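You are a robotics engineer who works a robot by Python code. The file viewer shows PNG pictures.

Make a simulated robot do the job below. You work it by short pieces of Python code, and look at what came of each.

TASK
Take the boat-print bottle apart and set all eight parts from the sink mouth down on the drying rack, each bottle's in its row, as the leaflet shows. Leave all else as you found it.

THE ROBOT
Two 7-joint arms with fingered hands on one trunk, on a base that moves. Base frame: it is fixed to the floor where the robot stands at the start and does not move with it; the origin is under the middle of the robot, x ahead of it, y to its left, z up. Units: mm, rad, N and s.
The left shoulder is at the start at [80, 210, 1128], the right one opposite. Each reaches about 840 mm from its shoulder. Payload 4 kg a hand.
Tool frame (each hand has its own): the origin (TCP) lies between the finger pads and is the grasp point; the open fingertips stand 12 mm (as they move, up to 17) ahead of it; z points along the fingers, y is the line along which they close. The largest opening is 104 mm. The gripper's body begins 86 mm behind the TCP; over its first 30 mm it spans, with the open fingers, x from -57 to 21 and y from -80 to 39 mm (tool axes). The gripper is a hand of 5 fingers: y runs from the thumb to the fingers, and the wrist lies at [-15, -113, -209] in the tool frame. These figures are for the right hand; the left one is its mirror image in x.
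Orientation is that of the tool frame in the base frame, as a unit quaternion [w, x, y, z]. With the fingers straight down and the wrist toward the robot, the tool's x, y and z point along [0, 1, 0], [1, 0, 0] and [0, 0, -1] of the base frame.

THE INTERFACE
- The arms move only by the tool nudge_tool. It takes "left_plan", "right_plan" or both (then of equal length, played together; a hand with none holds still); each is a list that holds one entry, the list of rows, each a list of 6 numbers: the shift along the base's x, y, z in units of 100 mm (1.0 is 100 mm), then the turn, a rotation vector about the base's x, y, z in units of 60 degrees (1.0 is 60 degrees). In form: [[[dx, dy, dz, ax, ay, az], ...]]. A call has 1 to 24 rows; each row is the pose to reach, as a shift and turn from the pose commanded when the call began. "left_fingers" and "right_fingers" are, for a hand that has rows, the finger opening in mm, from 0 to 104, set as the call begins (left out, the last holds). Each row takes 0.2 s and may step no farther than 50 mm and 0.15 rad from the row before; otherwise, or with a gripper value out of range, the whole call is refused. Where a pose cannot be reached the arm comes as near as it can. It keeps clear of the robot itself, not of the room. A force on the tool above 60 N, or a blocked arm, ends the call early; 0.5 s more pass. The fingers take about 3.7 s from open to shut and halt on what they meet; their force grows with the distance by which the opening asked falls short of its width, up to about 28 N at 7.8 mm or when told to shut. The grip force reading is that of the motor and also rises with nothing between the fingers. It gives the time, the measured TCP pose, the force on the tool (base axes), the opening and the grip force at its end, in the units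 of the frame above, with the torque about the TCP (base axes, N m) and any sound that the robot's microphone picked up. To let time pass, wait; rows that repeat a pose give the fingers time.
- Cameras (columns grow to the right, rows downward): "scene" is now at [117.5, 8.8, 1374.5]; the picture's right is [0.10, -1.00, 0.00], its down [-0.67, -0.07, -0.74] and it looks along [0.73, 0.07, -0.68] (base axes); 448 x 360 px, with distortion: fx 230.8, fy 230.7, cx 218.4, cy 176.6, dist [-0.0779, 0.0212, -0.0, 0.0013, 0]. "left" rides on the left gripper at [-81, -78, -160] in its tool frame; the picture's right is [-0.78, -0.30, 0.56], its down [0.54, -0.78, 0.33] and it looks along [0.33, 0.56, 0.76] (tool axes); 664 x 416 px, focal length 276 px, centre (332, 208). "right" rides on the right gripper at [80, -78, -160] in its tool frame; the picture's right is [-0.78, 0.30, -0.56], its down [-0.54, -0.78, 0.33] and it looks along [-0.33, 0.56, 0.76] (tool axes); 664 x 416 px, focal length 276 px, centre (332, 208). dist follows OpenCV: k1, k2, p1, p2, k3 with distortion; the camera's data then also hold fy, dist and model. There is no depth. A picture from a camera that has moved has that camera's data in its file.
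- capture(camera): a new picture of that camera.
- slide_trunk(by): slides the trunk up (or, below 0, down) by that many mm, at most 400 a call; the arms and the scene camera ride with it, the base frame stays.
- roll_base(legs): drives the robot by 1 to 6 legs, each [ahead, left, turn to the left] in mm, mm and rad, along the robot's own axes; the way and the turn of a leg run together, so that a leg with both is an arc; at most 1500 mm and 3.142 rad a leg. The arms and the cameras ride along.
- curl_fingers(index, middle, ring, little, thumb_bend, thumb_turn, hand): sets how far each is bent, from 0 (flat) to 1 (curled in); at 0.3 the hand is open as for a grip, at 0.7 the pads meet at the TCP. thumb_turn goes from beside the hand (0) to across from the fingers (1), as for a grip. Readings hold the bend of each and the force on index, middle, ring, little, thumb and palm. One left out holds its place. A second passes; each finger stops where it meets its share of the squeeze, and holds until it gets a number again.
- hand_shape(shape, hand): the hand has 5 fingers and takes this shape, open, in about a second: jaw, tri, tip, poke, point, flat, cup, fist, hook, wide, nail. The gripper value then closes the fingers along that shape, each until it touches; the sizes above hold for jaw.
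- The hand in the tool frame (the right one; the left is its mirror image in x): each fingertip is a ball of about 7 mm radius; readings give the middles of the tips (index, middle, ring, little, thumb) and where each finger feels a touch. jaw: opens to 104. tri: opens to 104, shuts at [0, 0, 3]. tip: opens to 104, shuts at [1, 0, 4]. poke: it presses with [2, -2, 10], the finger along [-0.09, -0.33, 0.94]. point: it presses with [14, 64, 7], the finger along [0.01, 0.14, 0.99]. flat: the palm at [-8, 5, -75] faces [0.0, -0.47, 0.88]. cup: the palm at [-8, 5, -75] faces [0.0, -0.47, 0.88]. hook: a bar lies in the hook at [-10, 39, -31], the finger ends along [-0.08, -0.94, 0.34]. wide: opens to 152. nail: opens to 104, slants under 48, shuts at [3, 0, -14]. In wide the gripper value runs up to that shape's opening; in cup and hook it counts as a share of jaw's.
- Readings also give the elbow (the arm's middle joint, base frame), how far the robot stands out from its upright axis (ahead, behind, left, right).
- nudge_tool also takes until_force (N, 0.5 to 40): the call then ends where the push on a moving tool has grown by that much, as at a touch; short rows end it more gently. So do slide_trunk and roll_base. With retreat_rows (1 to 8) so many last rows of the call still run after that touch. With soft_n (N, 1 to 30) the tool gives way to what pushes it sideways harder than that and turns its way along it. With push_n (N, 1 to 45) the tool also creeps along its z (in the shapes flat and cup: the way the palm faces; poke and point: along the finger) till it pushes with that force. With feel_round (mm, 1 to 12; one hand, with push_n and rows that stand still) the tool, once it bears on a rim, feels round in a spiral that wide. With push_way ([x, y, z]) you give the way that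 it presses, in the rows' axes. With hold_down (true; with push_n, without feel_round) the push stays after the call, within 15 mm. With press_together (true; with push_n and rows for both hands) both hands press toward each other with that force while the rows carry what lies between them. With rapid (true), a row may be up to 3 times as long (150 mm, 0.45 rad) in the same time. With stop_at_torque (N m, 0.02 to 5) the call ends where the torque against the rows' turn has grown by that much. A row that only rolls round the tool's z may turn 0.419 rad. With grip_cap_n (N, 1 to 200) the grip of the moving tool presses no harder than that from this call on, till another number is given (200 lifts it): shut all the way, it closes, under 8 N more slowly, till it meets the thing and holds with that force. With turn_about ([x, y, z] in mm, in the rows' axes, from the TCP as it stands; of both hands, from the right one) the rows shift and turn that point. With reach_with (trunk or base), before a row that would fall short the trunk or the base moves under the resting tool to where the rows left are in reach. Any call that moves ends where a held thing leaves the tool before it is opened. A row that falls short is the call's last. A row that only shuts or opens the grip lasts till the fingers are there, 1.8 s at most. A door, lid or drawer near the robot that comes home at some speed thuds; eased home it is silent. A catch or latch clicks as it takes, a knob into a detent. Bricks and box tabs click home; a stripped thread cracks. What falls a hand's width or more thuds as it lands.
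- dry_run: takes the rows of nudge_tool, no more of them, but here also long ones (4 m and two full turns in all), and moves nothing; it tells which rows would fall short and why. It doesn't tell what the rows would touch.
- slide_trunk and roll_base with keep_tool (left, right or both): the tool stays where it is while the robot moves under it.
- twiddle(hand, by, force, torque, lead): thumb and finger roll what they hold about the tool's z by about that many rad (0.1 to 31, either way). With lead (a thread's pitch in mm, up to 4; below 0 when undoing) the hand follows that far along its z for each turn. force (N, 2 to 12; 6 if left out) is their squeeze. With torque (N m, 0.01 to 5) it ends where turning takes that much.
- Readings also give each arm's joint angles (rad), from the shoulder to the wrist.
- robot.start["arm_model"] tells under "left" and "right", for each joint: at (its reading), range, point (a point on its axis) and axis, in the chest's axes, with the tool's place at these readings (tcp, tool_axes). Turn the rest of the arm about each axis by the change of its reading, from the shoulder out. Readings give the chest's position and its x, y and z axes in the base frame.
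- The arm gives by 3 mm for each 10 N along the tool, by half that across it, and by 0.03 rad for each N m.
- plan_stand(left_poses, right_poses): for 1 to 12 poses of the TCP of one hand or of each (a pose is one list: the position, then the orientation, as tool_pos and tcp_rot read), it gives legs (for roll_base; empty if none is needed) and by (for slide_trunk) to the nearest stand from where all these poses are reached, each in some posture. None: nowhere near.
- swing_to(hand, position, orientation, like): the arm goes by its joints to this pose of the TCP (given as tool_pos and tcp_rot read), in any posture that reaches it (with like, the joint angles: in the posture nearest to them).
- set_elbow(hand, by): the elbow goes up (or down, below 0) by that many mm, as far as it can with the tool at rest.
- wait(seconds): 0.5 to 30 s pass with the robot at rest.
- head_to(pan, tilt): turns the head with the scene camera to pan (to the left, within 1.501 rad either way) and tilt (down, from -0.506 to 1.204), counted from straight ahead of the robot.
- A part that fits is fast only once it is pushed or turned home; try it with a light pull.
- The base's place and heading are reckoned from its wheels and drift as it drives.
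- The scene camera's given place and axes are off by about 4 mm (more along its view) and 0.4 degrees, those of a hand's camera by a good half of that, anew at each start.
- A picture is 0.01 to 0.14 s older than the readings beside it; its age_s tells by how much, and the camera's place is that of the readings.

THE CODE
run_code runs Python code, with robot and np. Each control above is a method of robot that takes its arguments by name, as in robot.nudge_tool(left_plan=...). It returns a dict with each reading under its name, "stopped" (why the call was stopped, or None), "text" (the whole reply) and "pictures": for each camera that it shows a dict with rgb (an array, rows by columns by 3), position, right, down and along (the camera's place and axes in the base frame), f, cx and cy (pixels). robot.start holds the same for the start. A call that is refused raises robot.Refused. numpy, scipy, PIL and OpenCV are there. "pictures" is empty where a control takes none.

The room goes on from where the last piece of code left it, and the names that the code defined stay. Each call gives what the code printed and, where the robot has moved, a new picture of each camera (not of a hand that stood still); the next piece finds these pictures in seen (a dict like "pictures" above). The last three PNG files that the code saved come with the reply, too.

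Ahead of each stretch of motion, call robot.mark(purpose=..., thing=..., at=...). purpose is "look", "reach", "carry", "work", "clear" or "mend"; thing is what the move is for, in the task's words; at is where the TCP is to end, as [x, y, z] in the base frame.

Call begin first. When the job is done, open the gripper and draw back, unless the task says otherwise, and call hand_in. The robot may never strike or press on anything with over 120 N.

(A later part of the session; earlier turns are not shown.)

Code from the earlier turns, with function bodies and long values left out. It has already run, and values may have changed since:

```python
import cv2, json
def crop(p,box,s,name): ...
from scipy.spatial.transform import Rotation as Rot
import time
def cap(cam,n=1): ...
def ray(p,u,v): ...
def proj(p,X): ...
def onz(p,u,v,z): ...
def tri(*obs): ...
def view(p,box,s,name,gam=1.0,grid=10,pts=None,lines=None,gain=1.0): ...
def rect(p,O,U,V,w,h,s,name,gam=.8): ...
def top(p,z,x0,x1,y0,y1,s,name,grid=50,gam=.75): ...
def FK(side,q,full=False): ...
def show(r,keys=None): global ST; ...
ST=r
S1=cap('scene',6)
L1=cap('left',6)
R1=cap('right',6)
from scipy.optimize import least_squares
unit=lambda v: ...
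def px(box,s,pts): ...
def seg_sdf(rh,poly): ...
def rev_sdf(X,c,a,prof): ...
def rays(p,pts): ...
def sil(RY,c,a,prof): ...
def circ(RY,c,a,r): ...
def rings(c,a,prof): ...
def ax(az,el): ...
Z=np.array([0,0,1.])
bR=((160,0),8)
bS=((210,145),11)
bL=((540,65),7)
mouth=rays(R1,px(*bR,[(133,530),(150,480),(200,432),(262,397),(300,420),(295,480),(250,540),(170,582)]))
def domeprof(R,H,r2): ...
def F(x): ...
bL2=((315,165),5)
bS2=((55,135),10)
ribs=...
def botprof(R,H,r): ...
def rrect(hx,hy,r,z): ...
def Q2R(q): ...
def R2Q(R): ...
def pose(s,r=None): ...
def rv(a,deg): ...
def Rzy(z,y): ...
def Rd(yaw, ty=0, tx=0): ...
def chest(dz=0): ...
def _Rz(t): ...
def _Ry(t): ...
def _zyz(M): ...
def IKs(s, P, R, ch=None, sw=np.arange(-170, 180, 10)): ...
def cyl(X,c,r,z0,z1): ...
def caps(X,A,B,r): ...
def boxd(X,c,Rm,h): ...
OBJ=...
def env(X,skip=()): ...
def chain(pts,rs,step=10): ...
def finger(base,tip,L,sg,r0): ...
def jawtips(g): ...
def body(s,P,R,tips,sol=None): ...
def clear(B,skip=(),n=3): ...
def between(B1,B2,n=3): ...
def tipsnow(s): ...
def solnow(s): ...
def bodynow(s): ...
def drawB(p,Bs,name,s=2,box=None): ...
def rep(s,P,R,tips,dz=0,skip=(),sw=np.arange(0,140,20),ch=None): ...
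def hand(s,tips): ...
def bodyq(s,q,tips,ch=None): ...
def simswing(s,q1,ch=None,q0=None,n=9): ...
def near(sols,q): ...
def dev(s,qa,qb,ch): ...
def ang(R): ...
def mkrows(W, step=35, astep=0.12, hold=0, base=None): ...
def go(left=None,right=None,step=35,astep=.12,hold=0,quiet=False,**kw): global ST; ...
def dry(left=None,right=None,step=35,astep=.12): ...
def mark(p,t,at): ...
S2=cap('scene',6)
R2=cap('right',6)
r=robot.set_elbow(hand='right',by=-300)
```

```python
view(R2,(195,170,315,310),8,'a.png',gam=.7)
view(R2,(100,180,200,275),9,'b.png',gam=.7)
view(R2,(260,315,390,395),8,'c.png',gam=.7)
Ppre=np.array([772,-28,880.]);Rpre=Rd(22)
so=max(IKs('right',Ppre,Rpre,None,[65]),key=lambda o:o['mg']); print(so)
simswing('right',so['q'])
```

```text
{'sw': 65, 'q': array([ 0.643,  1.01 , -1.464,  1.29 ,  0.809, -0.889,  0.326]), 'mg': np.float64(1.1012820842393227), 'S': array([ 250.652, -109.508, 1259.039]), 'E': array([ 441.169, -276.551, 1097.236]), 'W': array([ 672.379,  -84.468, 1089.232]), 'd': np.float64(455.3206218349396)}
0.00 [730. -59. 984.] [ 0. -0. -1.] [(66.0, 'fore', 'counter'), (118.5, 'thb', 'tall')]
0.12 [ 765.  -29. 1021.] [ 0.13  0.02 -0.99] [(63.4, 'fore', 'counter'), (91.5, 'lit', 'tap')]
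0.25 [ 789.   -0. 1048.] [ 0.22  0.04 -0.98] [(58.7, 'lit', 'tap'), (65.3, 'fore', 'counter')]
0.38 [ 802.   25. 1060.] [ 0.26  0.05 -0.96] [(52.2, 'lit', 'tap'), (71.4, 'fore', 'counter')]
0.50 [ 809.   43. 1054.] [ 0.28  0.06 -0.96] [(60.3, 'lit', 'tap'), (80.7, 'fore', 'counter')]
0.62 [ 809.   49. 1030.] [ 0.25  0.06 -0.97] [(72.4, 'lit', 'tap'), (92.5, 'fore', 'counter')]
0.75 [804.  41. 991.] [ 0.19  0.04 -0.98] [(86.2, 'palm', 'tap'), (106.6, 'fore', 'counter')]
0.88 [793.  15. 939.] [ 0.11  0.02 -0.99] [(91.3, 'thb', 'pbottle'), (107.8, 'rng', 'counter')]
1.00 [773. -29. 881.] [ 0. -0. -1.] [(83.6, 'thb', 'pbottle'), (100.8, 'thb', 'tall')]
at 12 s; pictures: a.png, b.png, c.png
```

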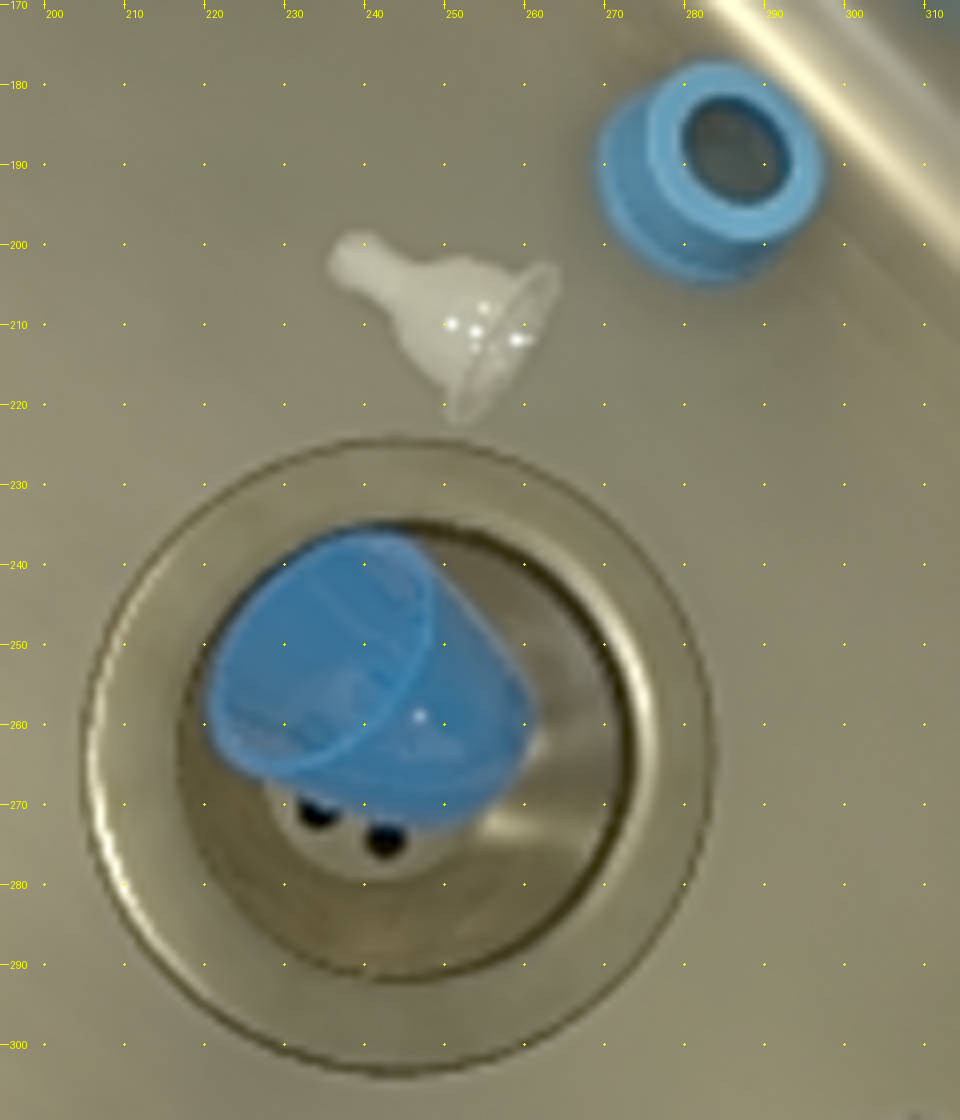

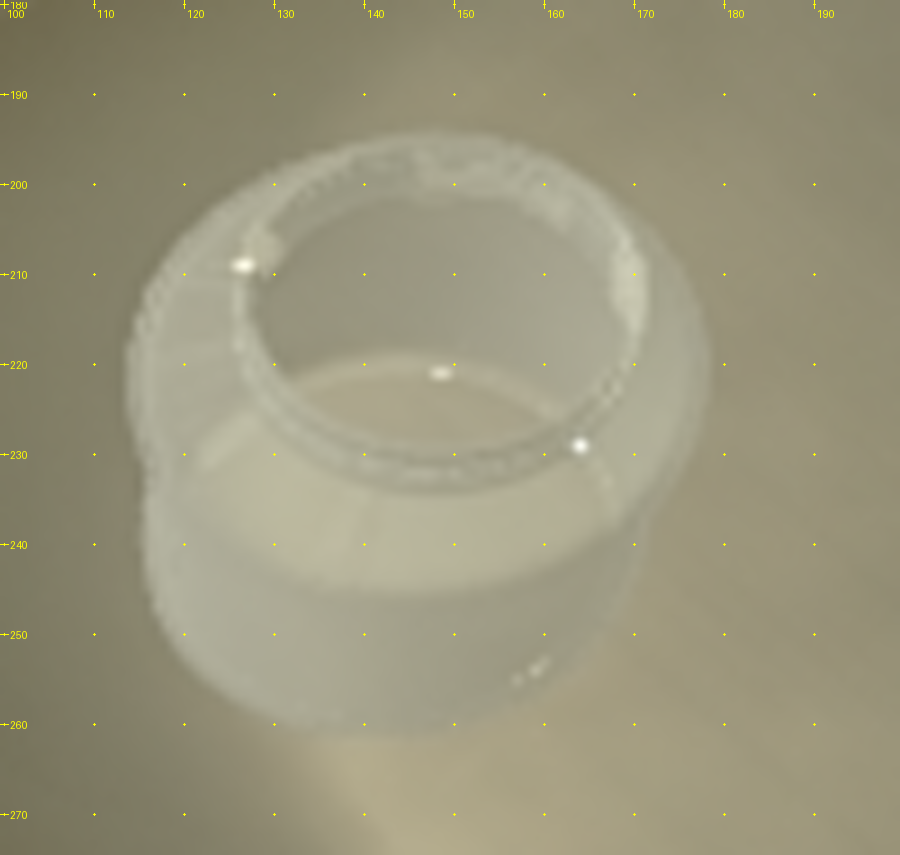

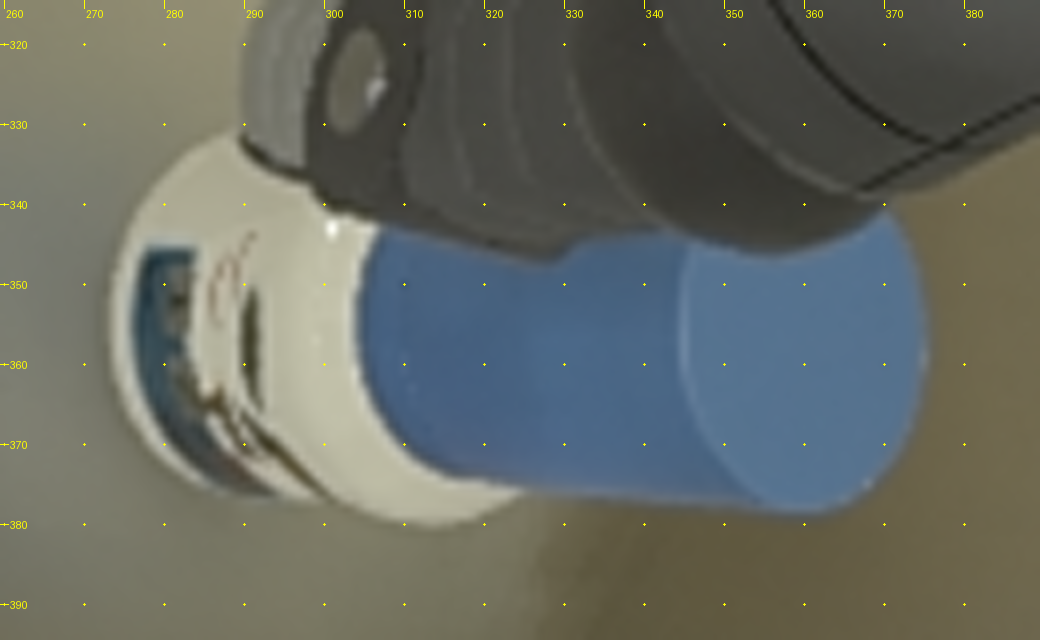

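```python
Ppre=np.array([768,-32,925.]);Rpre=Rd(22)
so=max(IKs('right',Ppre,Rpre,None,[22]),key=lambda o:o['mg'])
simswing('right',so['q'],n=4)
r=robot.swing_to(hand='right',position=Ppre.tolist(),orientation=R2Q(Rpre),like=so['q'].tolist()); show(r,['right'])
if r['right_elbow'][1]<-130:
    r=robot.set_elbow(hand='right',by=120); show(r,['right'])
r=robot.hand_shape(shape='tip',hand='right'); show(r,['right']); print(r['right_fingertips'],r['right_bend'])
R3=cap('right',6)
view(R3,(190,120,350,300),6,'a.png',gam=.7)
```

```text
0.00 [730. -59. 984.] [ 0. -0. -1.] [(66.0, 'fore', 'counter'), (118.5, 'thb', 'tall')]
0.33 [763. -41. 995.] [ 0.08 -0.01 -1.  ] [(61.4, 'fore', 'counter'), (110.9, 'lit', 'tap')]
0.67 [776. -30. 975.] [ 0.08 -0.01 -1.  ] [(63.7, 'fore', 'counter'), (106.7, 'palm', 'tap')]
1.00 [768. -33. 926.] [ 0. -0. -1.] [(72.1, 'fore', 'counter'), (102.1, 'thb', 'tall')]
stopped: None t 14.4
right pos [768.0, -33.3, 924.2] rot [-0.001, 0.558, 0.83, -0.001] F [0.1, 0.1, -0.4] T [0.01, -0.04, -0.04] gap 73.0 grip 0.0 ff [0.0, 0.0, 0.1, 0.0, 0.0, 0.0] q [0.335, 0.653, -0.592, 1.4, 0.428, -1.295, -0.087] elb [409.3, -174.7, 1010.7]
stopped: None t 16.1
right pos [768.1, -33.8, 924.4] rot [0.0, 0.559, 0.829, -0.001] F [1.3, 0.4, 0.3] T [0.02, 0.0, 0.0] gap 73.0 grip 0.0 ff [0.1, 0.0, 0.0, 0.0, 0.0, 0.0] q [0.686, 1.138, -1.508, 1.4, 0.897, -0.948, 0.396] elb [447.3, -298.9, 1132.1]
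stopped: None t 17.0
right pos [768.1, -33.5, 924.6] rot [0.0, 0.559, 0.829, 0.0] F [0.0, 0.4, 0.3] T [-0.01, 0.02, -0.02] gap 101.8 grip 0.2 ff [0.0, 0.0, 0.0, 0.1, 0.1, 0.0] q [0.686, 1.136, -1.504, 1.4, 0.895, -0.948, 0.394] elb [448.5, -294.9, 1134.0]
[[0.6, 58.2, 3.0], [-8.9, -4.2, -43.2], [-25.4, -7.2, -51.3], [-36.3, -9.3, -56.3], [0.5, -59.5, 2.4]] [0.31, 0.9, 0.93, 0.92, 0.33, 0.97]
at 17 s; pictures: scene, right, a.png
```

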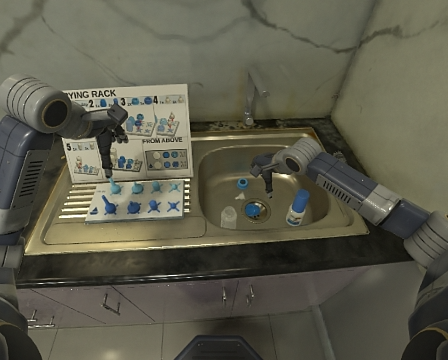

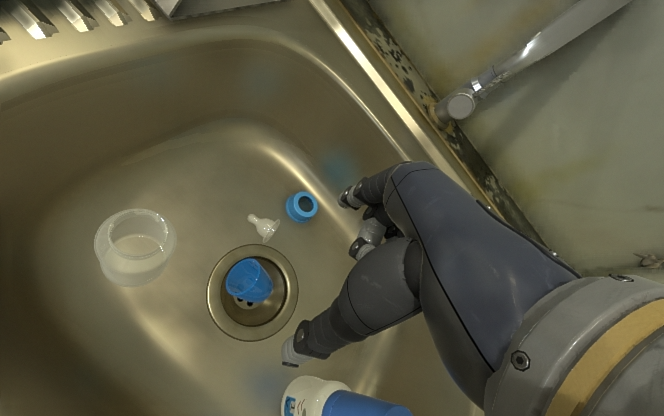

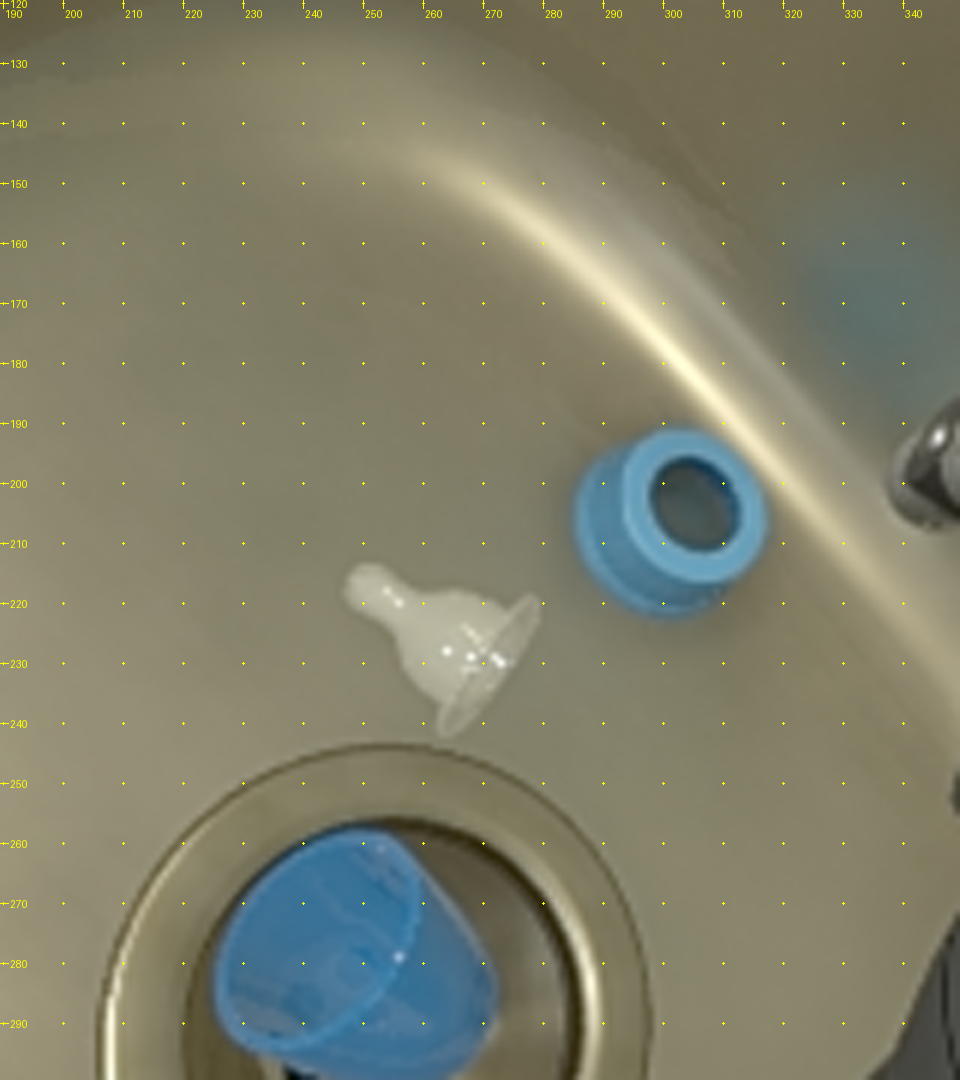

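```python
from scipy.ndimage import map_coordinates, gaussian_filter
def snap(p,C,mode='dark',w=3.5,chan=None,keep=0.8):
    # snap a projected closed 3D curve onto a dark line or an edge
    uv=proj(p,C); T=np.roll(uv,-1,0)-np.roll(uv,1,0); N=np.stack([T[:,1],-T[:,0]],1); N/=np.linalg.norm(N,axis=1)[:,None]
    if ((uv-uv.mean(0))*N).sum()<0: N=-N
    I=np.asarray(p['rgb'],float); I=I.mean(2) if chan is None else I@np.array(chan,float); I=gaussian_filter(I,.6)
    t=np.arange(-w,w+.01,.1); G=uv[:,None]+t[None,:,None]*N[:,None]
    f=lambda o:map_coordinates(I,[G[...,1]+o*N[:,None,1],G[...,0]+o*N[:,None,0]],order=3,mode='nearest')
    S={'dark':lambda:np.minimum(f(1.5),f(-1.5))-f(0),'out':lambda:f(.6)-f(-.6),'in':lambda:f(-.6)-f(.6)}[mode]()
    i=S.argmax(1); sc=S.max(1); P=G[np.arange(len(uv)),i]; h,wd=I.shape
    ok=(sc>max(np.quantile(sc,1-keep),.35*np.quantile(sc,.8)))&(i>0)&(i<len(t)-1)&(P[:,0]>2)&(P[:,1]>2)&(P[:,0]<wd-3)&(P[:,1]<h-3)
    return P[ok]
for p,n in ((S1,'scene'),(S2,'scene'),(L1,'left'),(R1,'right'),(R2,'right'),(R3,'right')): p['cam']=n
CAL={k:np.zeros(6) for k in ('scene','left','right')}
def cor(p,c=None):
    c=CAL[p['cam']] if c is None else c; raw=p.get('raw',p)
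    M=np.stack([raw['right'],raw['down'],raw['along']],1); M2=M@Rot.from_rotvec(np.radians(c[3:])).as_matrix()
    q=dict(p); q.update(raw=raw,position=raw['position']+M@c[:3],right=M2[:,0],down=M2[:,1],along=M2[:,2]); return q
def capc(cam,n=5):
    p=cap(cam,n); p['cam']=cam; return cor(p)
def rays(p,pts):
    pts=np.array(pts,float).reshape(-1,2)
    if 'dist' in p:
        K=np.array([[p['f'],0,p['cx']],[0,p['fy'],p['cy']],[0,0,1.]]); xy=cv2.undistortPoints(pts[:,None],K,np.array(p['dist'],float))[:,0]
    else: xy=(pts-[p['cx'],p['cy']])/p['f']
    D=p['along']+xy[:,:1]*p['right']+xy[:,1:]*p['down']; D/=np.linalg.norm(D,axis=1)[:,None]
    return np.tile(p['position'],(len(D),1)),D
def circ(RY,c,a,r):
    O,D=RY; u=unit(np.cross(a,[.3,.5,.1]));v=np.cross(a,u); th=np.tile(np.linspace(0,2*np.pi,72),(len(O),1)); w=2*np.pi/71
    for it in range(4):
        C=c+r*(np.cos(th)[...,None]*u+np.sin(th)[...,None]*v); d=np.linalg.norm(np.cross(C-O[:,None],D[:,None]),axis=-1)
        th=th[np.arange(len(O)),d.argmin(1)][:,None]+np.linspace(-w,w,21); w/=10
    X=O+D*(((c-O)@a)/(D@a))[:,None]
    return d.min(1)*np.sign(np.linalg.norm(X-c,axis=1)-r)
def lsq(F,x0,h,loss='soft_l1',fs=.5):
    x0=np.array(x0,float);h=np.ones(len(x0))*h
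    J=lambda x:np.stack([(F(x+np.eye(len(x))[i]*h[i])-F(x-np.eye(len(x))[i]*h[i]))/(2*h[i]) for i in range(len(x))],1)
    return least_squares(F,x0,jac=J,x_scale=h,loss=loss,f_scale=fs,max_nfev=40)
def ccenter(p,c,r,mode,chan=None,w=4,keep=.8):
    c=np.array(c,float)
    for ww in (w,1.5):
        pts=snap(p,rings(c,Z,[(r,0)])[0][:-1],mode,ww,chan,keep); RY=rays(p,pts)
        f=lsq(lambda x:circ(RY,np.r_[x[:2],c[2]],Z,x[2]),[c[0],c[1],r],.2); c=np.r_[f.x[:2],c[2]]; r=f.x[2]
    return proj(p,c)[0],c,r,np.median(np.abs(f.fun))
OBS={'drain':[],'pring':[],'ttip':[]}
for nm,p in dict(S1=S1,S2=S2,R1=R1,R2=R2,R3=R3,L1=L1).items():
    if nm!='L1':
        o=ccenter(p,[779,-45,736],58,'dark',w=2.5 if nm[0]=='S' else 3.5); print(nm,'drain',o); OBS['drain'].append((p,o[0]))
    o=ccenter(p,[906,0,758],10.5,'out',[0,.5,.5],w=2 if nm[0]=='S' else 3.5); print(nm,'ring',o); OBS['pring'].append((p,o[0]))
OBS['ttip']=[(R1,px(*bR,[(153,212)])[0]),(S1,px(*bS,[(313,349)])[0]),(L1,px(*bL,[(316,455)])[0]),(R2,px((195,170),8,[(358,261)])[0]),(R3,px((190,120),6,[(369,587)])[0])]
for k,(a,b) in ribs.items():
    for i,(u,v) in enumerate(zip(a,b)):
        if u and v: OBS[k+str(i)]=[(L1,px(*bL2,[u])[0]),(S1,px(*bS2,[v])[0])]
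for k in ('drain','pring','ttip'): print(k,tri(*[(p,*uv) for p,uv in OBS[k]]),tri(*[(p,*uv) for p,uv in OBS[k] if p['cam']=='right']))
view(R3,(200,235,310,350),9,'a.png',gam=.7)
P,R=pose('right'); view(R3,(265,160,405,385),5,'b.png',gam=.6,pts=P+np.array(ST['right_fingertips'])@R.T)
```

```text
S1 drain (array([260.282, 188.96 ]), array([779.38 , -43.456, 736.   ]), np.float64(56.60340680747841), np.float64(0.4472875272173066))
S1 ring (array([245.313, 158.944]), array([905.529,   1.336, 758.   ]), np.float64(12.025470955462312), np.float64(0.25818069431544244))
S2 drain (array([255.613, 209.437]), array([778.59 , -42.722, 736.   ]), np.float64(56.500345297390616), np.float64(0.4154234138646621))
S2 ring (array([242.342, 181.04 ]), array([904.65 ,   2.678, 758.   ]), np.float64(11.945889367674948), np.float64(0.3636628348770117))
R1 drain (array([201.116,  73.499]), array([776.94, -44.71, 736.  ]), np.float64(57.13625603245015), np.float64(0.15504174794194991))
R1 ring (array([218.44 ,  15.677]), array([901.594,  -0.476, 758.   ]), np.float64(12.313518299977623), np.float64(0.025341602041488075))
R2 drain (array([246.975, 262.247]), array([779.525, -44.125, 736.   ]), np.float64(57.57263861292041), np.float64(0.2992688197154011))
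R2 ring (array([286.598, 188.314]), array([905.739,   0.688, 758.   ]), np.float64(12.51720432013244), np.float64(0.10705129258903896))
R3 drain (array([255.742, 289.363]), array([778.066, -43.663, 736.   ]), np.float64(57.32400622053033), np.float64(0.13492312603939705))
R3 ring (array([305.443, 203.557]), array([903.424,   1.051, 758.   ]), np.float64(12.454803377209007), np.float64(0.1245872608070367))
L1 ring (array([570.518,  87.117]), array([907.803,  -1.535, 758.   ]), np.float64(12.170186722343155), np.float64(0.03057659354922863))
drain (array([779.6, -43.8, 734.2]), [0.9, 0.7, 0.7, 0.7, 0.9]) (array([779.5, -44.1, 733.6]), [0.3, 0.9, 0.6])
pring (array([906. ,   0.8, 756.8]), [0.7, 1.6, 1.8, 0.5, 1.4, 3.1]) (array([907.2,   1. , 754.1]), [0.5, 1.1, 0.7])
ttip (array([832.1,  30.9, 742.5]), [2.1, 1.0, 3.1, 0.6, 1.2]) (array([833.4,  31.8, 738.9]), [0.5, 1.0, 0.7])
at 17 s; pictures: a.png, b.png
```

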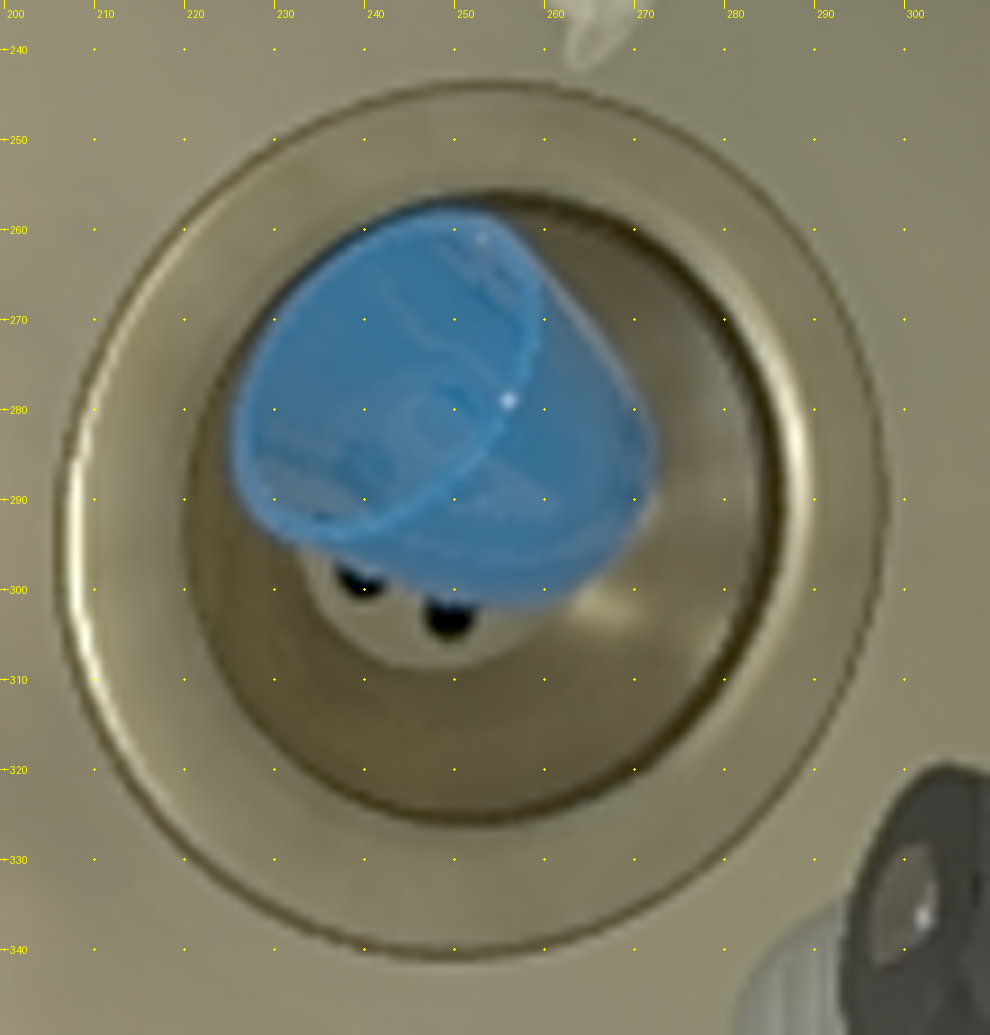

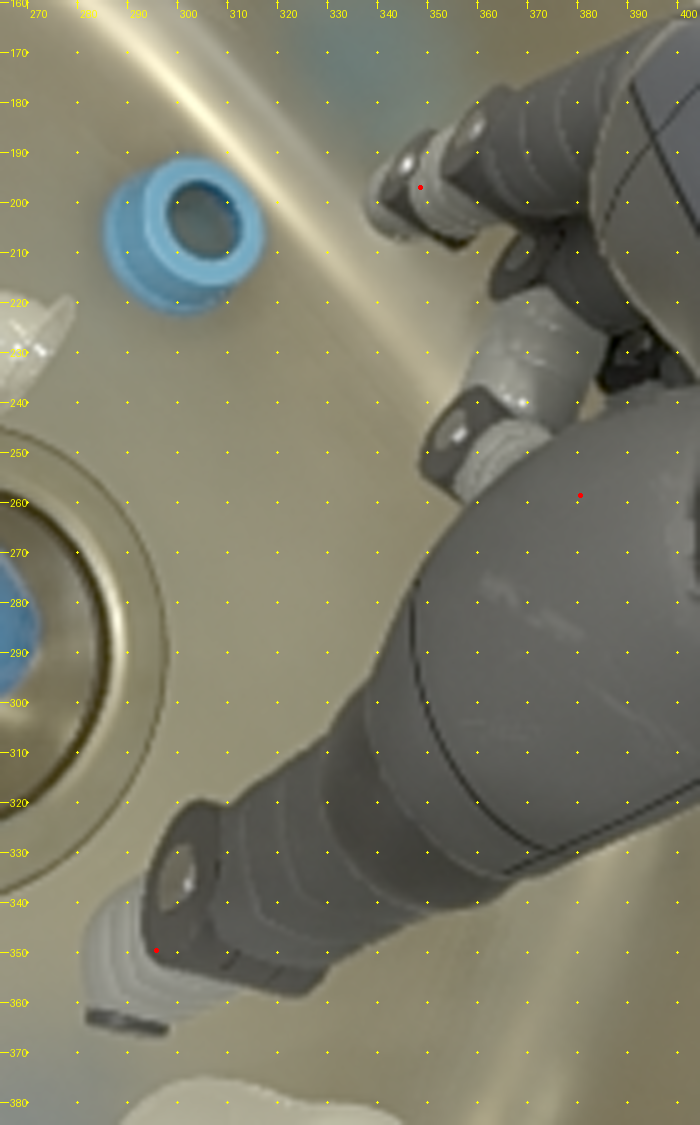

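```python
ZF=734.
b3=((200,235),9);b2=((195,170),8)
mouths=[mouth,rays(R3,px(*b3,[(230,440),(255,345),(330,255),(440,210),(500,220),(541,300),(527,390),(470,468),(390,525),(310,544),(250,510)])),rays(R2,px(*b2,[(207,700),(235,620),(300,555),(370,528),(420,548),(434,610),(405,690),(345,755),(280,778),(225,755)]))]
outs=[rays(R1,px(*bR,[(133,530),(200,432),(262,397),(330,458),(380,520),(415,575),(425,610),(405,660),(350,692),(290,665),(220,622),(160,585)])),rays(R3,px(*b3,[(560,288),(615,360),(650,420),(656,470),(635,535),(590,583),(530,610),(470,603),(410,583),(340,560)])),rays(R2,px(*b2,[(470,610),(520,675),(537,720),(522,775),(480,815),(430,829),(360,812),(300,790)]))]
def domeprof(R,H,r1,r2,r3): return [(R,0),(r1,.35*H),(r2,.7*H),(r3,.9*H),(r3*.65,.975*H),(0.1,H)]
def F(x):
    a=ax(x[3],x[4]); return np.concatenate([sil(r,x[:3],a,domeprof(*x[5:10])) for r in outs]+[circ(m,x[:3],a,x[5]) for m in mouths]+[(x[7:10]-[21.5,19,15])*.2])
f=lsq(F,[775,-19,744,-1.2,-.6,23,50,21.5,19,15],[.3,.3,.3,.01,.01,.3,.3,.3,.3,.3]);print('dome',f.x,np.degrees(f.x[3:5]),f.fun.round(1))
dome=(f.x[:3],ax(*f.x[3:5]),domeprof(*f.x[5:10]))
view(R3,(200,235,310,350),7,'a.png',gam=.7,lines=rings(*dome))
b4=((190,120),6)
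touts=[rays(R1,px(*bR,[(126,205),(145,183),(195,197),(245,184),(303,168),(335,205),(344,270),(330,335),(303,353),(275,335),(230,293),(190,248),(145,238)])),
rays(R2,px(*b2,[(328,263),(358,231),(408,260),(460,257),(545,261),(560,285),(520,360),(462,423),(447,405),(410,355),(380,300),(345,290)])),
rays(R3,px(*b4,[(344,587),(368,563),(392,572),(420,590),(460,590),(490,602),(532,595),(541,615),(505,682),(447,737),(437,722),(412,680),(397,640),(365,614)]))]
def teatprof(Rf,H,rb,hb,rt): return [(Rf,0),(Rf,2),(rb,2.1),(rb,hb*.35),(rb*.85,hb*.65),(rt*1.05,hb),(rt*.9,(hb+H-rt)/2),(rt,H-rt),(rt*.7,H-rt*.3),(.1,H)]
def F(x):
    a=ax(x[3],x[4]); return np.concatenate([sil(r,x[:3],a,teatprof(*x[5:10])) for r in touts])
f=lsq(F,[845,0,750,1.95,-.35,17,38,12,23,5],[.3,.3,.3,.01,.01,.3,.3,.3,.3,.3]);print('teat',f.x,np.degrees(f.x[3:5]),f.fun.round(1))
teat=(f.x[:3],ax(*f.x[3:5]),teatprof(*f.x[5:10]))
view(R3,(235,180,325,250),10,'b.png',gam=.7,lines=rings(*teat)+rings([906,1,734],Z,[(21.5,0),(19.5,22),(12.4,22)]))
```

```text
dome [774.208 -18.873 743.752  -1.139  -0.592  23.944  46.389  21.519  18.576  17.711] [-65.257 -33.9  ] [ 0.5 -0.2  0.1 -1.1 -0.3 -1.8 -1.   0.1 -0.4 -0.3 -0.1  0.3 -0.1  0.5 -0.7 -0.5 -0.  -0.   0.2  0.9  0.9  0.7  1.4  0.8  1.2  1.5  0.4 -0.9 -0.4 -0.9  0.5
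  1.  -0.3  0.1 -0.8  0.2  0.   0.1  0.1  0.2 -0.  -0.5 -0.2 -0.5  0.  -0.4 -0.4  0.3  0.2 -1.  -0.7 -0.3  1.1  1.6  0.5  0.2  0.4 -0.1 -1.3  0.  -0.1  0.5]
teat [838.127   0.667 750.809   1.731  -0.347  18.201  39.385  12.761  23.266   5.296] [ 99.205 -19.885] [ 0.1  0.1  0.   0.1 -0.1 -0.6  0.   0.4 -0.3  0.1  0.3 -0.4  0.9 -1.   1.2  0.5  0.9  0.6  1.  -0.3 -0.7 -1.  -1.3 -1.8  0.1  0.1 -0.4 -0.1 -0.5 -0.2 -1.2
 -0.3 -0.2  0.1  0.  -0.   0.9  0.   1. ]
at 17 s; pictures: a.png, b.png
```

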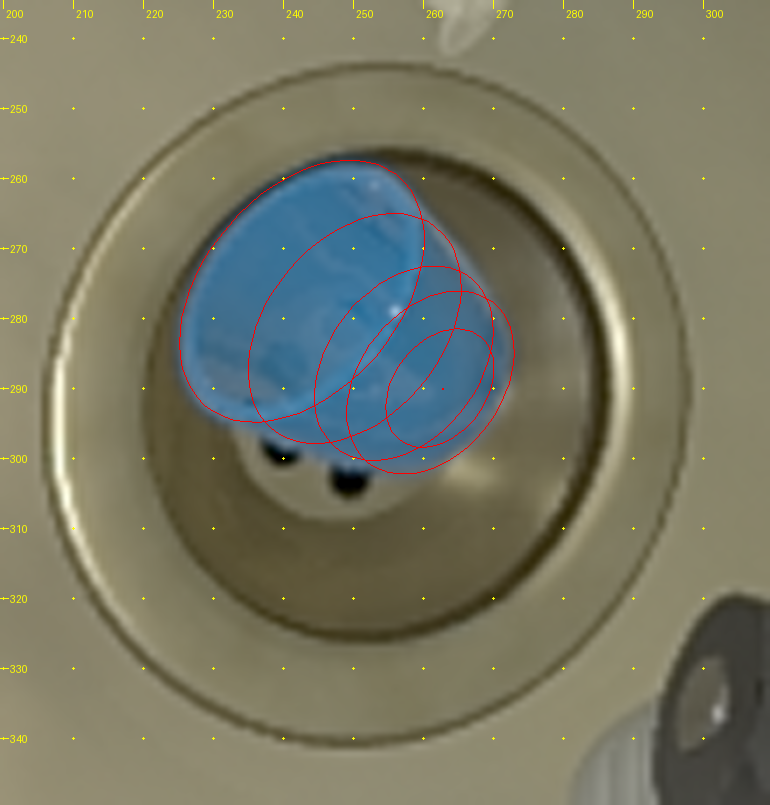

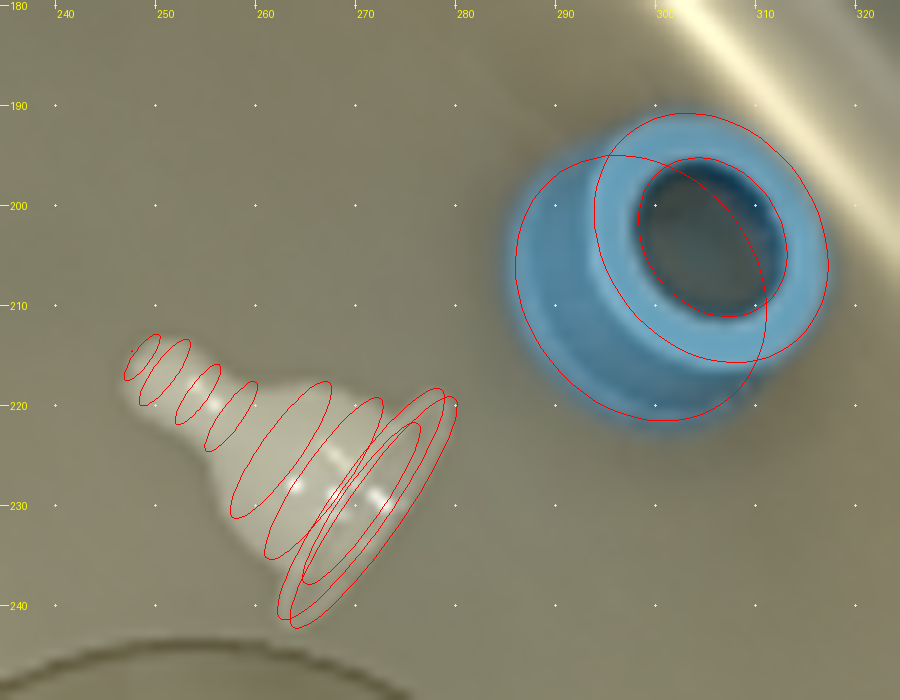

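```python
def intool(p,s,uv,axis,val,PR=None):
    P,R=PR or pose(s); o,d=ray(p,*uv); o=R.T@(o-P); d=R.T@d; return o+d*(val-o[axis])/d[axis]
print('mid DIP',intool(R3,'right',(355.5,247),0,-1.5),'PIP',intool(R3,'right',(367,211),0,-1))
print('idx DIP',intool(R3,'right',(345.5,192.5),0,9),'PIP',intool(R3,'right',(359,186),0,13))
print('thb IP',intool(R3,'right',(299.5,335),0,10))
CURL=[[-8.9,-4.2,-43.2],[-25.4,-7.2,-51.3],[-36.3,-9.3,-56.3]]
def tiptips(g): return [[.6,g/2+7,3.5]]+CURL+[[.5,-g/2-8,3]]
def tritips(g): return [[8.5,g/2+7,3.5],[-8.5,g/2+7,3.5]]+CURL[1:]+[[0,-g/2-8,3]]
def hand(s,tips):
    H={}
    for k,b,t,L in zip(['idx','mid','rng','lit'],[[12,24,-72],[-8,26,-70],[-28,24,-72],[-47,20,-76]],tips,[90,90,87,76]):
        if t[2]<-38 and t[1]<10: H[k]=chain([b,[(b[0]+t[0])/2,t[1]+27,t[2]+20],[t[0],t[1]+1,t[2]+15],t],[12,10,8.5,7.3],6)
        else: H[k]=finger(b,t,L,1,12)
    H['thb']=finger([4,-25,-86],tips[4],97,-1,18)
    for v in H['thb']: v[3]+=1.2
    H['palm']=sum([chain([[x,20,-84],[x*.6-6,-50,-128]],[16,24]) for x in (7,-17,-42)],[])
    H['flange']=chain([[-15,-58,-136],[-15,-90,-178]],[36,42])
    H['cam']=chain([[10,-80,-165],[60,-82,-166]],[12,12])+[np.array([84,-85,-170,24.])]
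    m=np.array([1 if s=='right' else -1,1,1,1])
    return {k:np.array(v)*m for k,v in H.items()}
def toobj(B,obj):
    return {k:round(float((rev_sdf(v[:,:3],*obj)-v[:,3]).min()),1) for k,v in B.items() if k in('idx','mid','rng','lit','thb','palm')}
OBJ['pteat']=([836,12],17,734,767)
DP=[(24,0),(21.8,16),(19,33),(16,42),(10,47),(.1,48)]
Gb=np.array([776.9,-24.8,741.5])
for ty in (-20,0,15):
    Rg=Rd(25,ty); Pg=Gb-Rg@[.5,0,3.3]; B=body('right',Pg,Rg,tiptips(46))
    print(ty,Rg[:,2],clear(body('right',Pg,Rg,tiptips(58)),n=4),toobj(B,(dome[0],dome[1],DP)))
    for roll in range(0,360,30):
        RL=Rzy(-dome[1],Rg[:,1])@rv(Z,roll); PL=dome[0]+dome[1]*33
        print('   ',roll,between(B,body('left',PL,RL,tritips(40)),1),between(B,body('left',PL,RL,tritips(54)),1))
```

```text
mid DIP [ -1.5     4.059 -25.391] PIP [ -1.     32.115 -27.396]
idx DIP [ 9.    52.397 -6.15 ] PIP [ 13.     42.789 -31.087]
thb IP [ 10.    -54.527 -14.821]
-20 [ 0.145 -0.31  -0.94 ] [(-3.3, 'idx', 'pteat'), (-0.7, 'thb', 'floor'), (8.0, 'wrist', 'counter'), (18.1, 'cam', 'pbottle')] {'idx': -0.4, 'mid': 2.5, 'rng': 13.7, 'lit': 25.6, 'thb': -0.6, 'palm': 54.8}
    0 [(6.7, 'thb', 'thb')] [(6.9, 'thb', 'thb')]
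    30 [(9.6, 'idx', 'mid')] [(11.1, 'idx', 'mid')]
    60 [(17.5, 'idx', 'mid')] [(21.0, 'idx', 'mid')]
    90 [(24.1, 'rng', 'thb')] [(21.8, 'rng', 'thb')]
    120 [(17.0, 'thb', 'idx')] [(19.5, 'rng', 'thb')]
    150 [(8.8, 'thb', 'idx')] [(10.1, 'thb', 'idx')]
    180 [(7.7, 'idx', 'thb')] [(8.1, 'idx', 'thb')]
    210 [(7.8, 'thb', 'mid')] [(8.6, 'thb', 'mid')]
    240 [(14.6, 'thb', 'mid')] [(17.6, 'thb', 'mid')]
    270 [(23.1, 'rng', 'idx')] [(20.7, 'rng', 'idx')]
    300 [(15.6, 'idx', 'idx')] [(18.7, 'idx', 'idx')]
    330 [(8.8, 'idx', 'idx')] [(9.9, 'idx', 'idx')]
0 [ 0.  0. -1.] [(-3.1, 'idx', 'pteat'), (-0.7, 'thb', 'floor'), (32.7, 'wrist', 'counter'), (44.4, 'wrist', 'tall')] {'idx': -0.5, 'mid': -0.6, 'rng': 15.5, 'lit': 27.5, 'thb': -0.6, 'palm': 52.1}
    0 [(6.7, 'thb', 'thb')] [(6.8, 'thb', 'thb')]
    30 [(9.7, 'idx', 'mid')] [(11.1, 'thb', 'thb')]
    60 [(17.6, 'idx', 'mid')] [(15.4, 'rng', 'thb')]
    90 [(12.3, 'rng', 'thb')] [(8.4, 'rng', 'thb')]
    120 [(11.4, 'rng', 'thb')] [(6.9, 'rng', 'thb')]
    150 [(8.7, 'thb', 'idx')] [(10.0, 'thb', 'idx')]
    180 [(7.8, 'idx', 'thb')] [(8.2, 'idx', 'thb')]
    210 [(7.7, 'thb', 'mid')] [(8.5, 'thb', 'mid')]
    240 [(14.5, 'thb', 'mid')] [(12.3, 'rng', 'idx')]
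    270 [(11.8, 'rng', 'idx')] [(7.6, 'rng', 'idx')]
    300 [(11.9, 'rng', 'mid')] [(7.6, 'rng', 'mid')]
    330 [(8.9, 'idx', 'idx')] [(10.0, 'idx', 'idx')]
15 [-0.109  0.235 -0.966] [(-2.1, 'wrist', 'tall'), (-0.7, 'idx', 'pteat'), (-0.7, 'thb', 'floor'), (41.7, 'palm', 'bbottle')] {'idx': -0.5, 'mid': 1.1, 'rng': 15.2, 'lit': 25.4, 'thb': -0.5, 'palm': 50.7}
    0 [(6.6, 'thb', 'thb')] [(6.7, 'thb', 'thb')]
    30 [(9.7, 'idx', 'mid')] [(10.2, 'thb', 'thb')]
    60 [(10.2, 'rng', 'thb')] [(6.7, 'rng', 'thb')]
    90 [(3.6, 'rng', 'thb')] [(-1.6, 'rng', 'thb')]
    120 [(3.3, 'rng', 'thb')] [(-2.6, 'rng', 'thb')]
    150 [(8.7, 'thb', 'idx')] [(9.1, 'mid', 'thb')]
    180 [(7.8, 'idx', 'thb')] [(8.1, 'thb', 'idx')]
    210 [(7.6, 'thb', 'mid')] [(8.4, 'thb', 'mid')]
    240 [(6.4, 'rng', 'idx')] [(2.4, 'rng', 'idx')]
    270 [(3.3, 'rng', 'idx')] [(-2.3, 'rng', 'idx')]
    300 [(2.5, 'lit', 'mid')] [(-2.4, 'rng', 'mid')]
    330 [(6.7, 'rng', 'mid')] [(4.1, 'rng', 'mid')]
at 17 s; pictures: none, as the robot has not moved
```

```python
rng=np.random.default_rng(0)
def best(s,P,R,qref,ch=None,sw=(10,30,50,70,90,110)):
    sl=[o for o in IKs(s,P,R,ch,sw) if o['mg']>.15 and o['E'][2]>990]
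    if not sl: return None,99
    c=lambda o:np.linalg.norm((o['q']-qref)*[1,1,.7,1,.6,.8,.5])+max(0,.45-o['mg'])*3+max(0,.4-abs(o['q'][5]))*2
    o=min(sl,key=c); return o,c(o)
def opt(cost,x0,sc,n=1500,starts=1):
    res=[]
    for k in range(starts):
        x=np.array(x0(k) if callable(x0) else x0,float); c=cost(x)
        for i in range(n):
            y=x+rng.normal(size=len(x))*np.array(sc)*(1 if c>50 else rng.choice([.05,.15,.4])); cy=cost(y)
            if cy<c: x,c=y,cy
        res.append((c,x))
    return sorted(res,key=lambda a:a[0])
Rg=Rd(22,-15); Pg=Gb-Rg@[.5,0,3.3]
cT=Rg.T@(dome[0]-Pg); aT=Rg.T@dome[1]; print(cT,aT)
qR=np.array(ST['right_joint angles']); qL=np.array(ST['left_joint angles'])
def ho(x,v=False):
    PR=x[:3]; RR=Rot.from_rotvec(x[3:6]).as_matrix()@Rg; a=RR@aT; c=PR+RR@cT
    RL=Rzy(-a,RR[:,1])@rv(Z,np.degrees(x[6])); PL=c+a*33
    oR,cR=best('right',PR,RR,qR); 
    if oR is None: return 200
    oL,cL=best('left',PL,RL,qL)
    if oL is None: return 100+cR
    k=cR+cL+.5*(ang(RR@Rg.T)+ang(RL@Rd(-20).T))+np.linalg.norm(PR-[680,60,1030])/250
    if v:
        BR=body('right',PR,RR,tiptips(46),oR);BL=body('left',PL,RL,tritips(50),oL)
        print('%.2f'%k,PR.round(),'a',a.round(2),'Rz',RR[:,2].round(2),'Ry',RR[:,1].round(2),'Ly',RL[:,1].round(2),'roll',np.degrees(x[6]).round(),'ang',ang(RR@Rg.T).round(2),ang(RL@Rd(-20).T).round(2)); print('   ',oR['sw'],oR['q'].round(2),oL['sw'],oL['q'].round(2),between(BR,BL,2),clear(BR,n=1),clear(BL,n=1)); return PR,RR,PL,RL
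    return k
t=time.time()
res=opt(ho,lambda k:np.r_[680,60,1050,rng.normal(size=3),rng.uniform(-3,3)],[60,60,60,1,1,1,2],900,8)
for c,x in res:
    if c<50: ho(x,True)
print(time.time()-t)
```

```text
[ 6.199 -0.276 -0.558] [-0.656  0.04   0.753]
3.59 [ 662.  112. 1045.] a [0.2  0.17 0.96] Rz [ 0.71 -0.22  0.67] Ry [ 0.47  0.86 -0.21] Ly [ 0.9  -0.41 -0.12] roll 85.0 ang 2.21 0.28
    70 [ 0.41  0.78 -2.09  1.47 -1.43 -1.37 -0.08] 50 [ 0.4   1.14 -1.    1.63  1.   -1.55  0.61] [(19.8, 'rng', 'thb'), (22.2, 'lit', 'thb')] [(-36.4, 'cam', 'counter')] [(157.6, 'fore', 'pbF')]
3.82 [ 671.   78. 1030.] a [0.17 0.55 0.82] Rz [0.7  0.61 0.36] Ry [-0.49  0.78 -0.38] Ly [ 0.96 -0.29  0.  ] roll 134.0 ang 2.53 0.62
    50 [ 1.14  0.66 -1.65  1.52  2.39 -0.84  2.41] 30 [ 0.43  0.76 -0.8   1.7   0.9  -1.35  0.59] [(15.1, 'thb', 'idx'), (16.2, 'idx', 'thb')] [(16.8, 'cam', 'counter')] [(68.5, 'fore', 'counter')]
3.85 [ 681.   93. 1048.] a [0.09 0.56 0.82] Rz [0.66 0.62 0.42] Ry [-0.46  0.78 -0.43] Ly [ 0.94 -0.32  0.11] roll -224.0 ang 2.6 0.61
    50 [ 1.04  0.68 -1.59  1.51  2.41 -0.81  2.35] 30 [ 0.49  0.76 -0.8   1.73  0.94 -1.3   0.49] [(14.4, 'thb', 'idx'), (15.4, 'idx', 'thb')] [(43.6, 'cam', 'counter')] [(69.9, 'fore', 'counter')]
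3.88 [ 655.  102. 1035.] a [0.41 0.41 0.81] Rz [0.84 0.47 0.26] Ry [-0.44  0.88 -0.17] Ly [ 0.9  -0.3  -0.31] roll -233.0 ang 2.25 0.63
    70 [ 1.1   0.89 -2.01  1.7   0.14  0.45 -1.23] 50 [ 0.47  1.11 -1.03  1.51  1.23 -1.48  0.75] [(17.5, 'rng', 'thb'), (17.5, 'thb', 'idx')] [(-0.1, 'cam', 'counter')] [(138.6, 'mid', 'counter')]
3.93 [ 629.  128. 1071.] a [0.29 0.41 0.86] Rz [0.77 0.52 0.36] Ry [-0.49  0.85 -0.2 ] Ly [ 0.94 -0.3  -0.17] roll 133.0 ang 2.36 0.54
    70 [ 1.05  0.91 -2.    1.77  0.18  0.47 -1.33] 50 [ 0.62  1.11 -1.02  1.76  1.22 -1.5   0.8 ] [(15.6, 'thb', 'idx'), (16.7, 'idx', 'thb')] [(25.1, 'cam', 'counter')] [(152.8, 'fore', 'counter')]
4.55 [ 678.   57. 1035.] a [-0.61 -0.25 -0.75] Rz [-0.59  0.45 -0.67] Ry [ 0.75 -0.01 -0.66] Ly [ 0.65 -0.7  -0.3 ] roll 313.0 ang 1.17 2.57
    70 [ 0.46  1.35 -1.3   1.24  1.55 -1.53  1.04] 70 [ 0.05  0.72 -1.94  1.18 -1.3  -1.55 -0.26] [(12.3, 'idx', 'idx'), (17.2, 'rng', 'mid')] [(136.1, 'fore', 'wall')] [(-64.6, 'cam', 'counter')]
4.55 [ 603.   91. 1115.] a [0.59 0.76 0.28] Rz [ 0.35  0.86 -0.37] Ry [-0.76  0.49  0.43] Ly [ 0.78 -0.45 -0.43] roll -181.0 ang 2.12 1.3
    30 [ 0.7   0.68 -0.88  1.6   2.03 -1.46 -2.1 ] 30 [ 0.54  0.83 -0.74  1.53  1.58 -1.56  0.85] [(6.5, 'idx', 'thb'), (9.2, 'thb', 'idx')] [(94.2, 'fore', 'counter')] [(81.6, 'fore', 'counter')]
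4.56 [ 680.   61. 1033.] a [-0.53 -0.19 -0.83] Rz [-0.56  0.49 -0.67] Ry [ 0.8   0.12 -0.59] Ly [ 0.71 -0.63 -0.31] roll -48.0 ang 1.14 2.7
    70 [ 0.54  1.32 -1.32  1.29  1.6  -1.39  0.92] 70 [ 0.05  0.69 -1.91  1.08 -1.4  -1.55 -0.32] [(12.5, 'idx', 'idx'), (17.1, 'rng', 'mid')] [(120.1, 'fore', 'wall')] [(-69.8, 'cam', 'counter')]
11.51016902923584
at 17 s; pictures: none, as the robot has not moved
```

```python
mark('reach','dome cap of the plain bottle',Pg)
r=go(right=[(Pg+[0,0,38],Rg)],right_fingers=57,step=25,hold=2)
print(r['right_fingertips'])
R4=capc('right',6); P,R=pose('right')
view(R4,(240,200,380,340),7,'a.png',gam=.7,lines=rings(dome[0],dome[1],DP)+rings(*teat),pts=P+np.array(ST['right_fingertips'])@R.T)
print(clear(bodynow('right')))
```

```text
stopped: None t 19.5
right pos [777.5, -22.4, 782.7] rot [0.109, 0.553, 0.823, -0.073] F [-0.4, -0.3, -1.3] T [-0.01, 0.0, -0.03] gap 56.2 grip 0.0 ff [0.0, 0.0, 0.0, 0.0, 0.0, 0.0] q [0.473, 0.932, -1.655, 1.103, 0.38, -0.773, 0.637] elb [455.8, -236.8, 1077.2]
{'left_mean force': [0.03, -0.07, -0.12], 'right_mean force': [-0.23, -0.26, -0.13], "right joints allow a turn about the tool's z of": [1.571, -1.396]}
[[0.3, 35.9, 3.7], [-9.4, -4.0, -46.5], [-25.4, -6.6, -55.5], [-36.3, -8.0, -62.2], [0.3, -37.3, 2.3]]
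[(12.7, 'idx', 'pteat'), (34.9, 'cam', 'counter'), (37.5, 'thb', 'pbottle')]
at 20 s; pictures: scene, right, a.png
```

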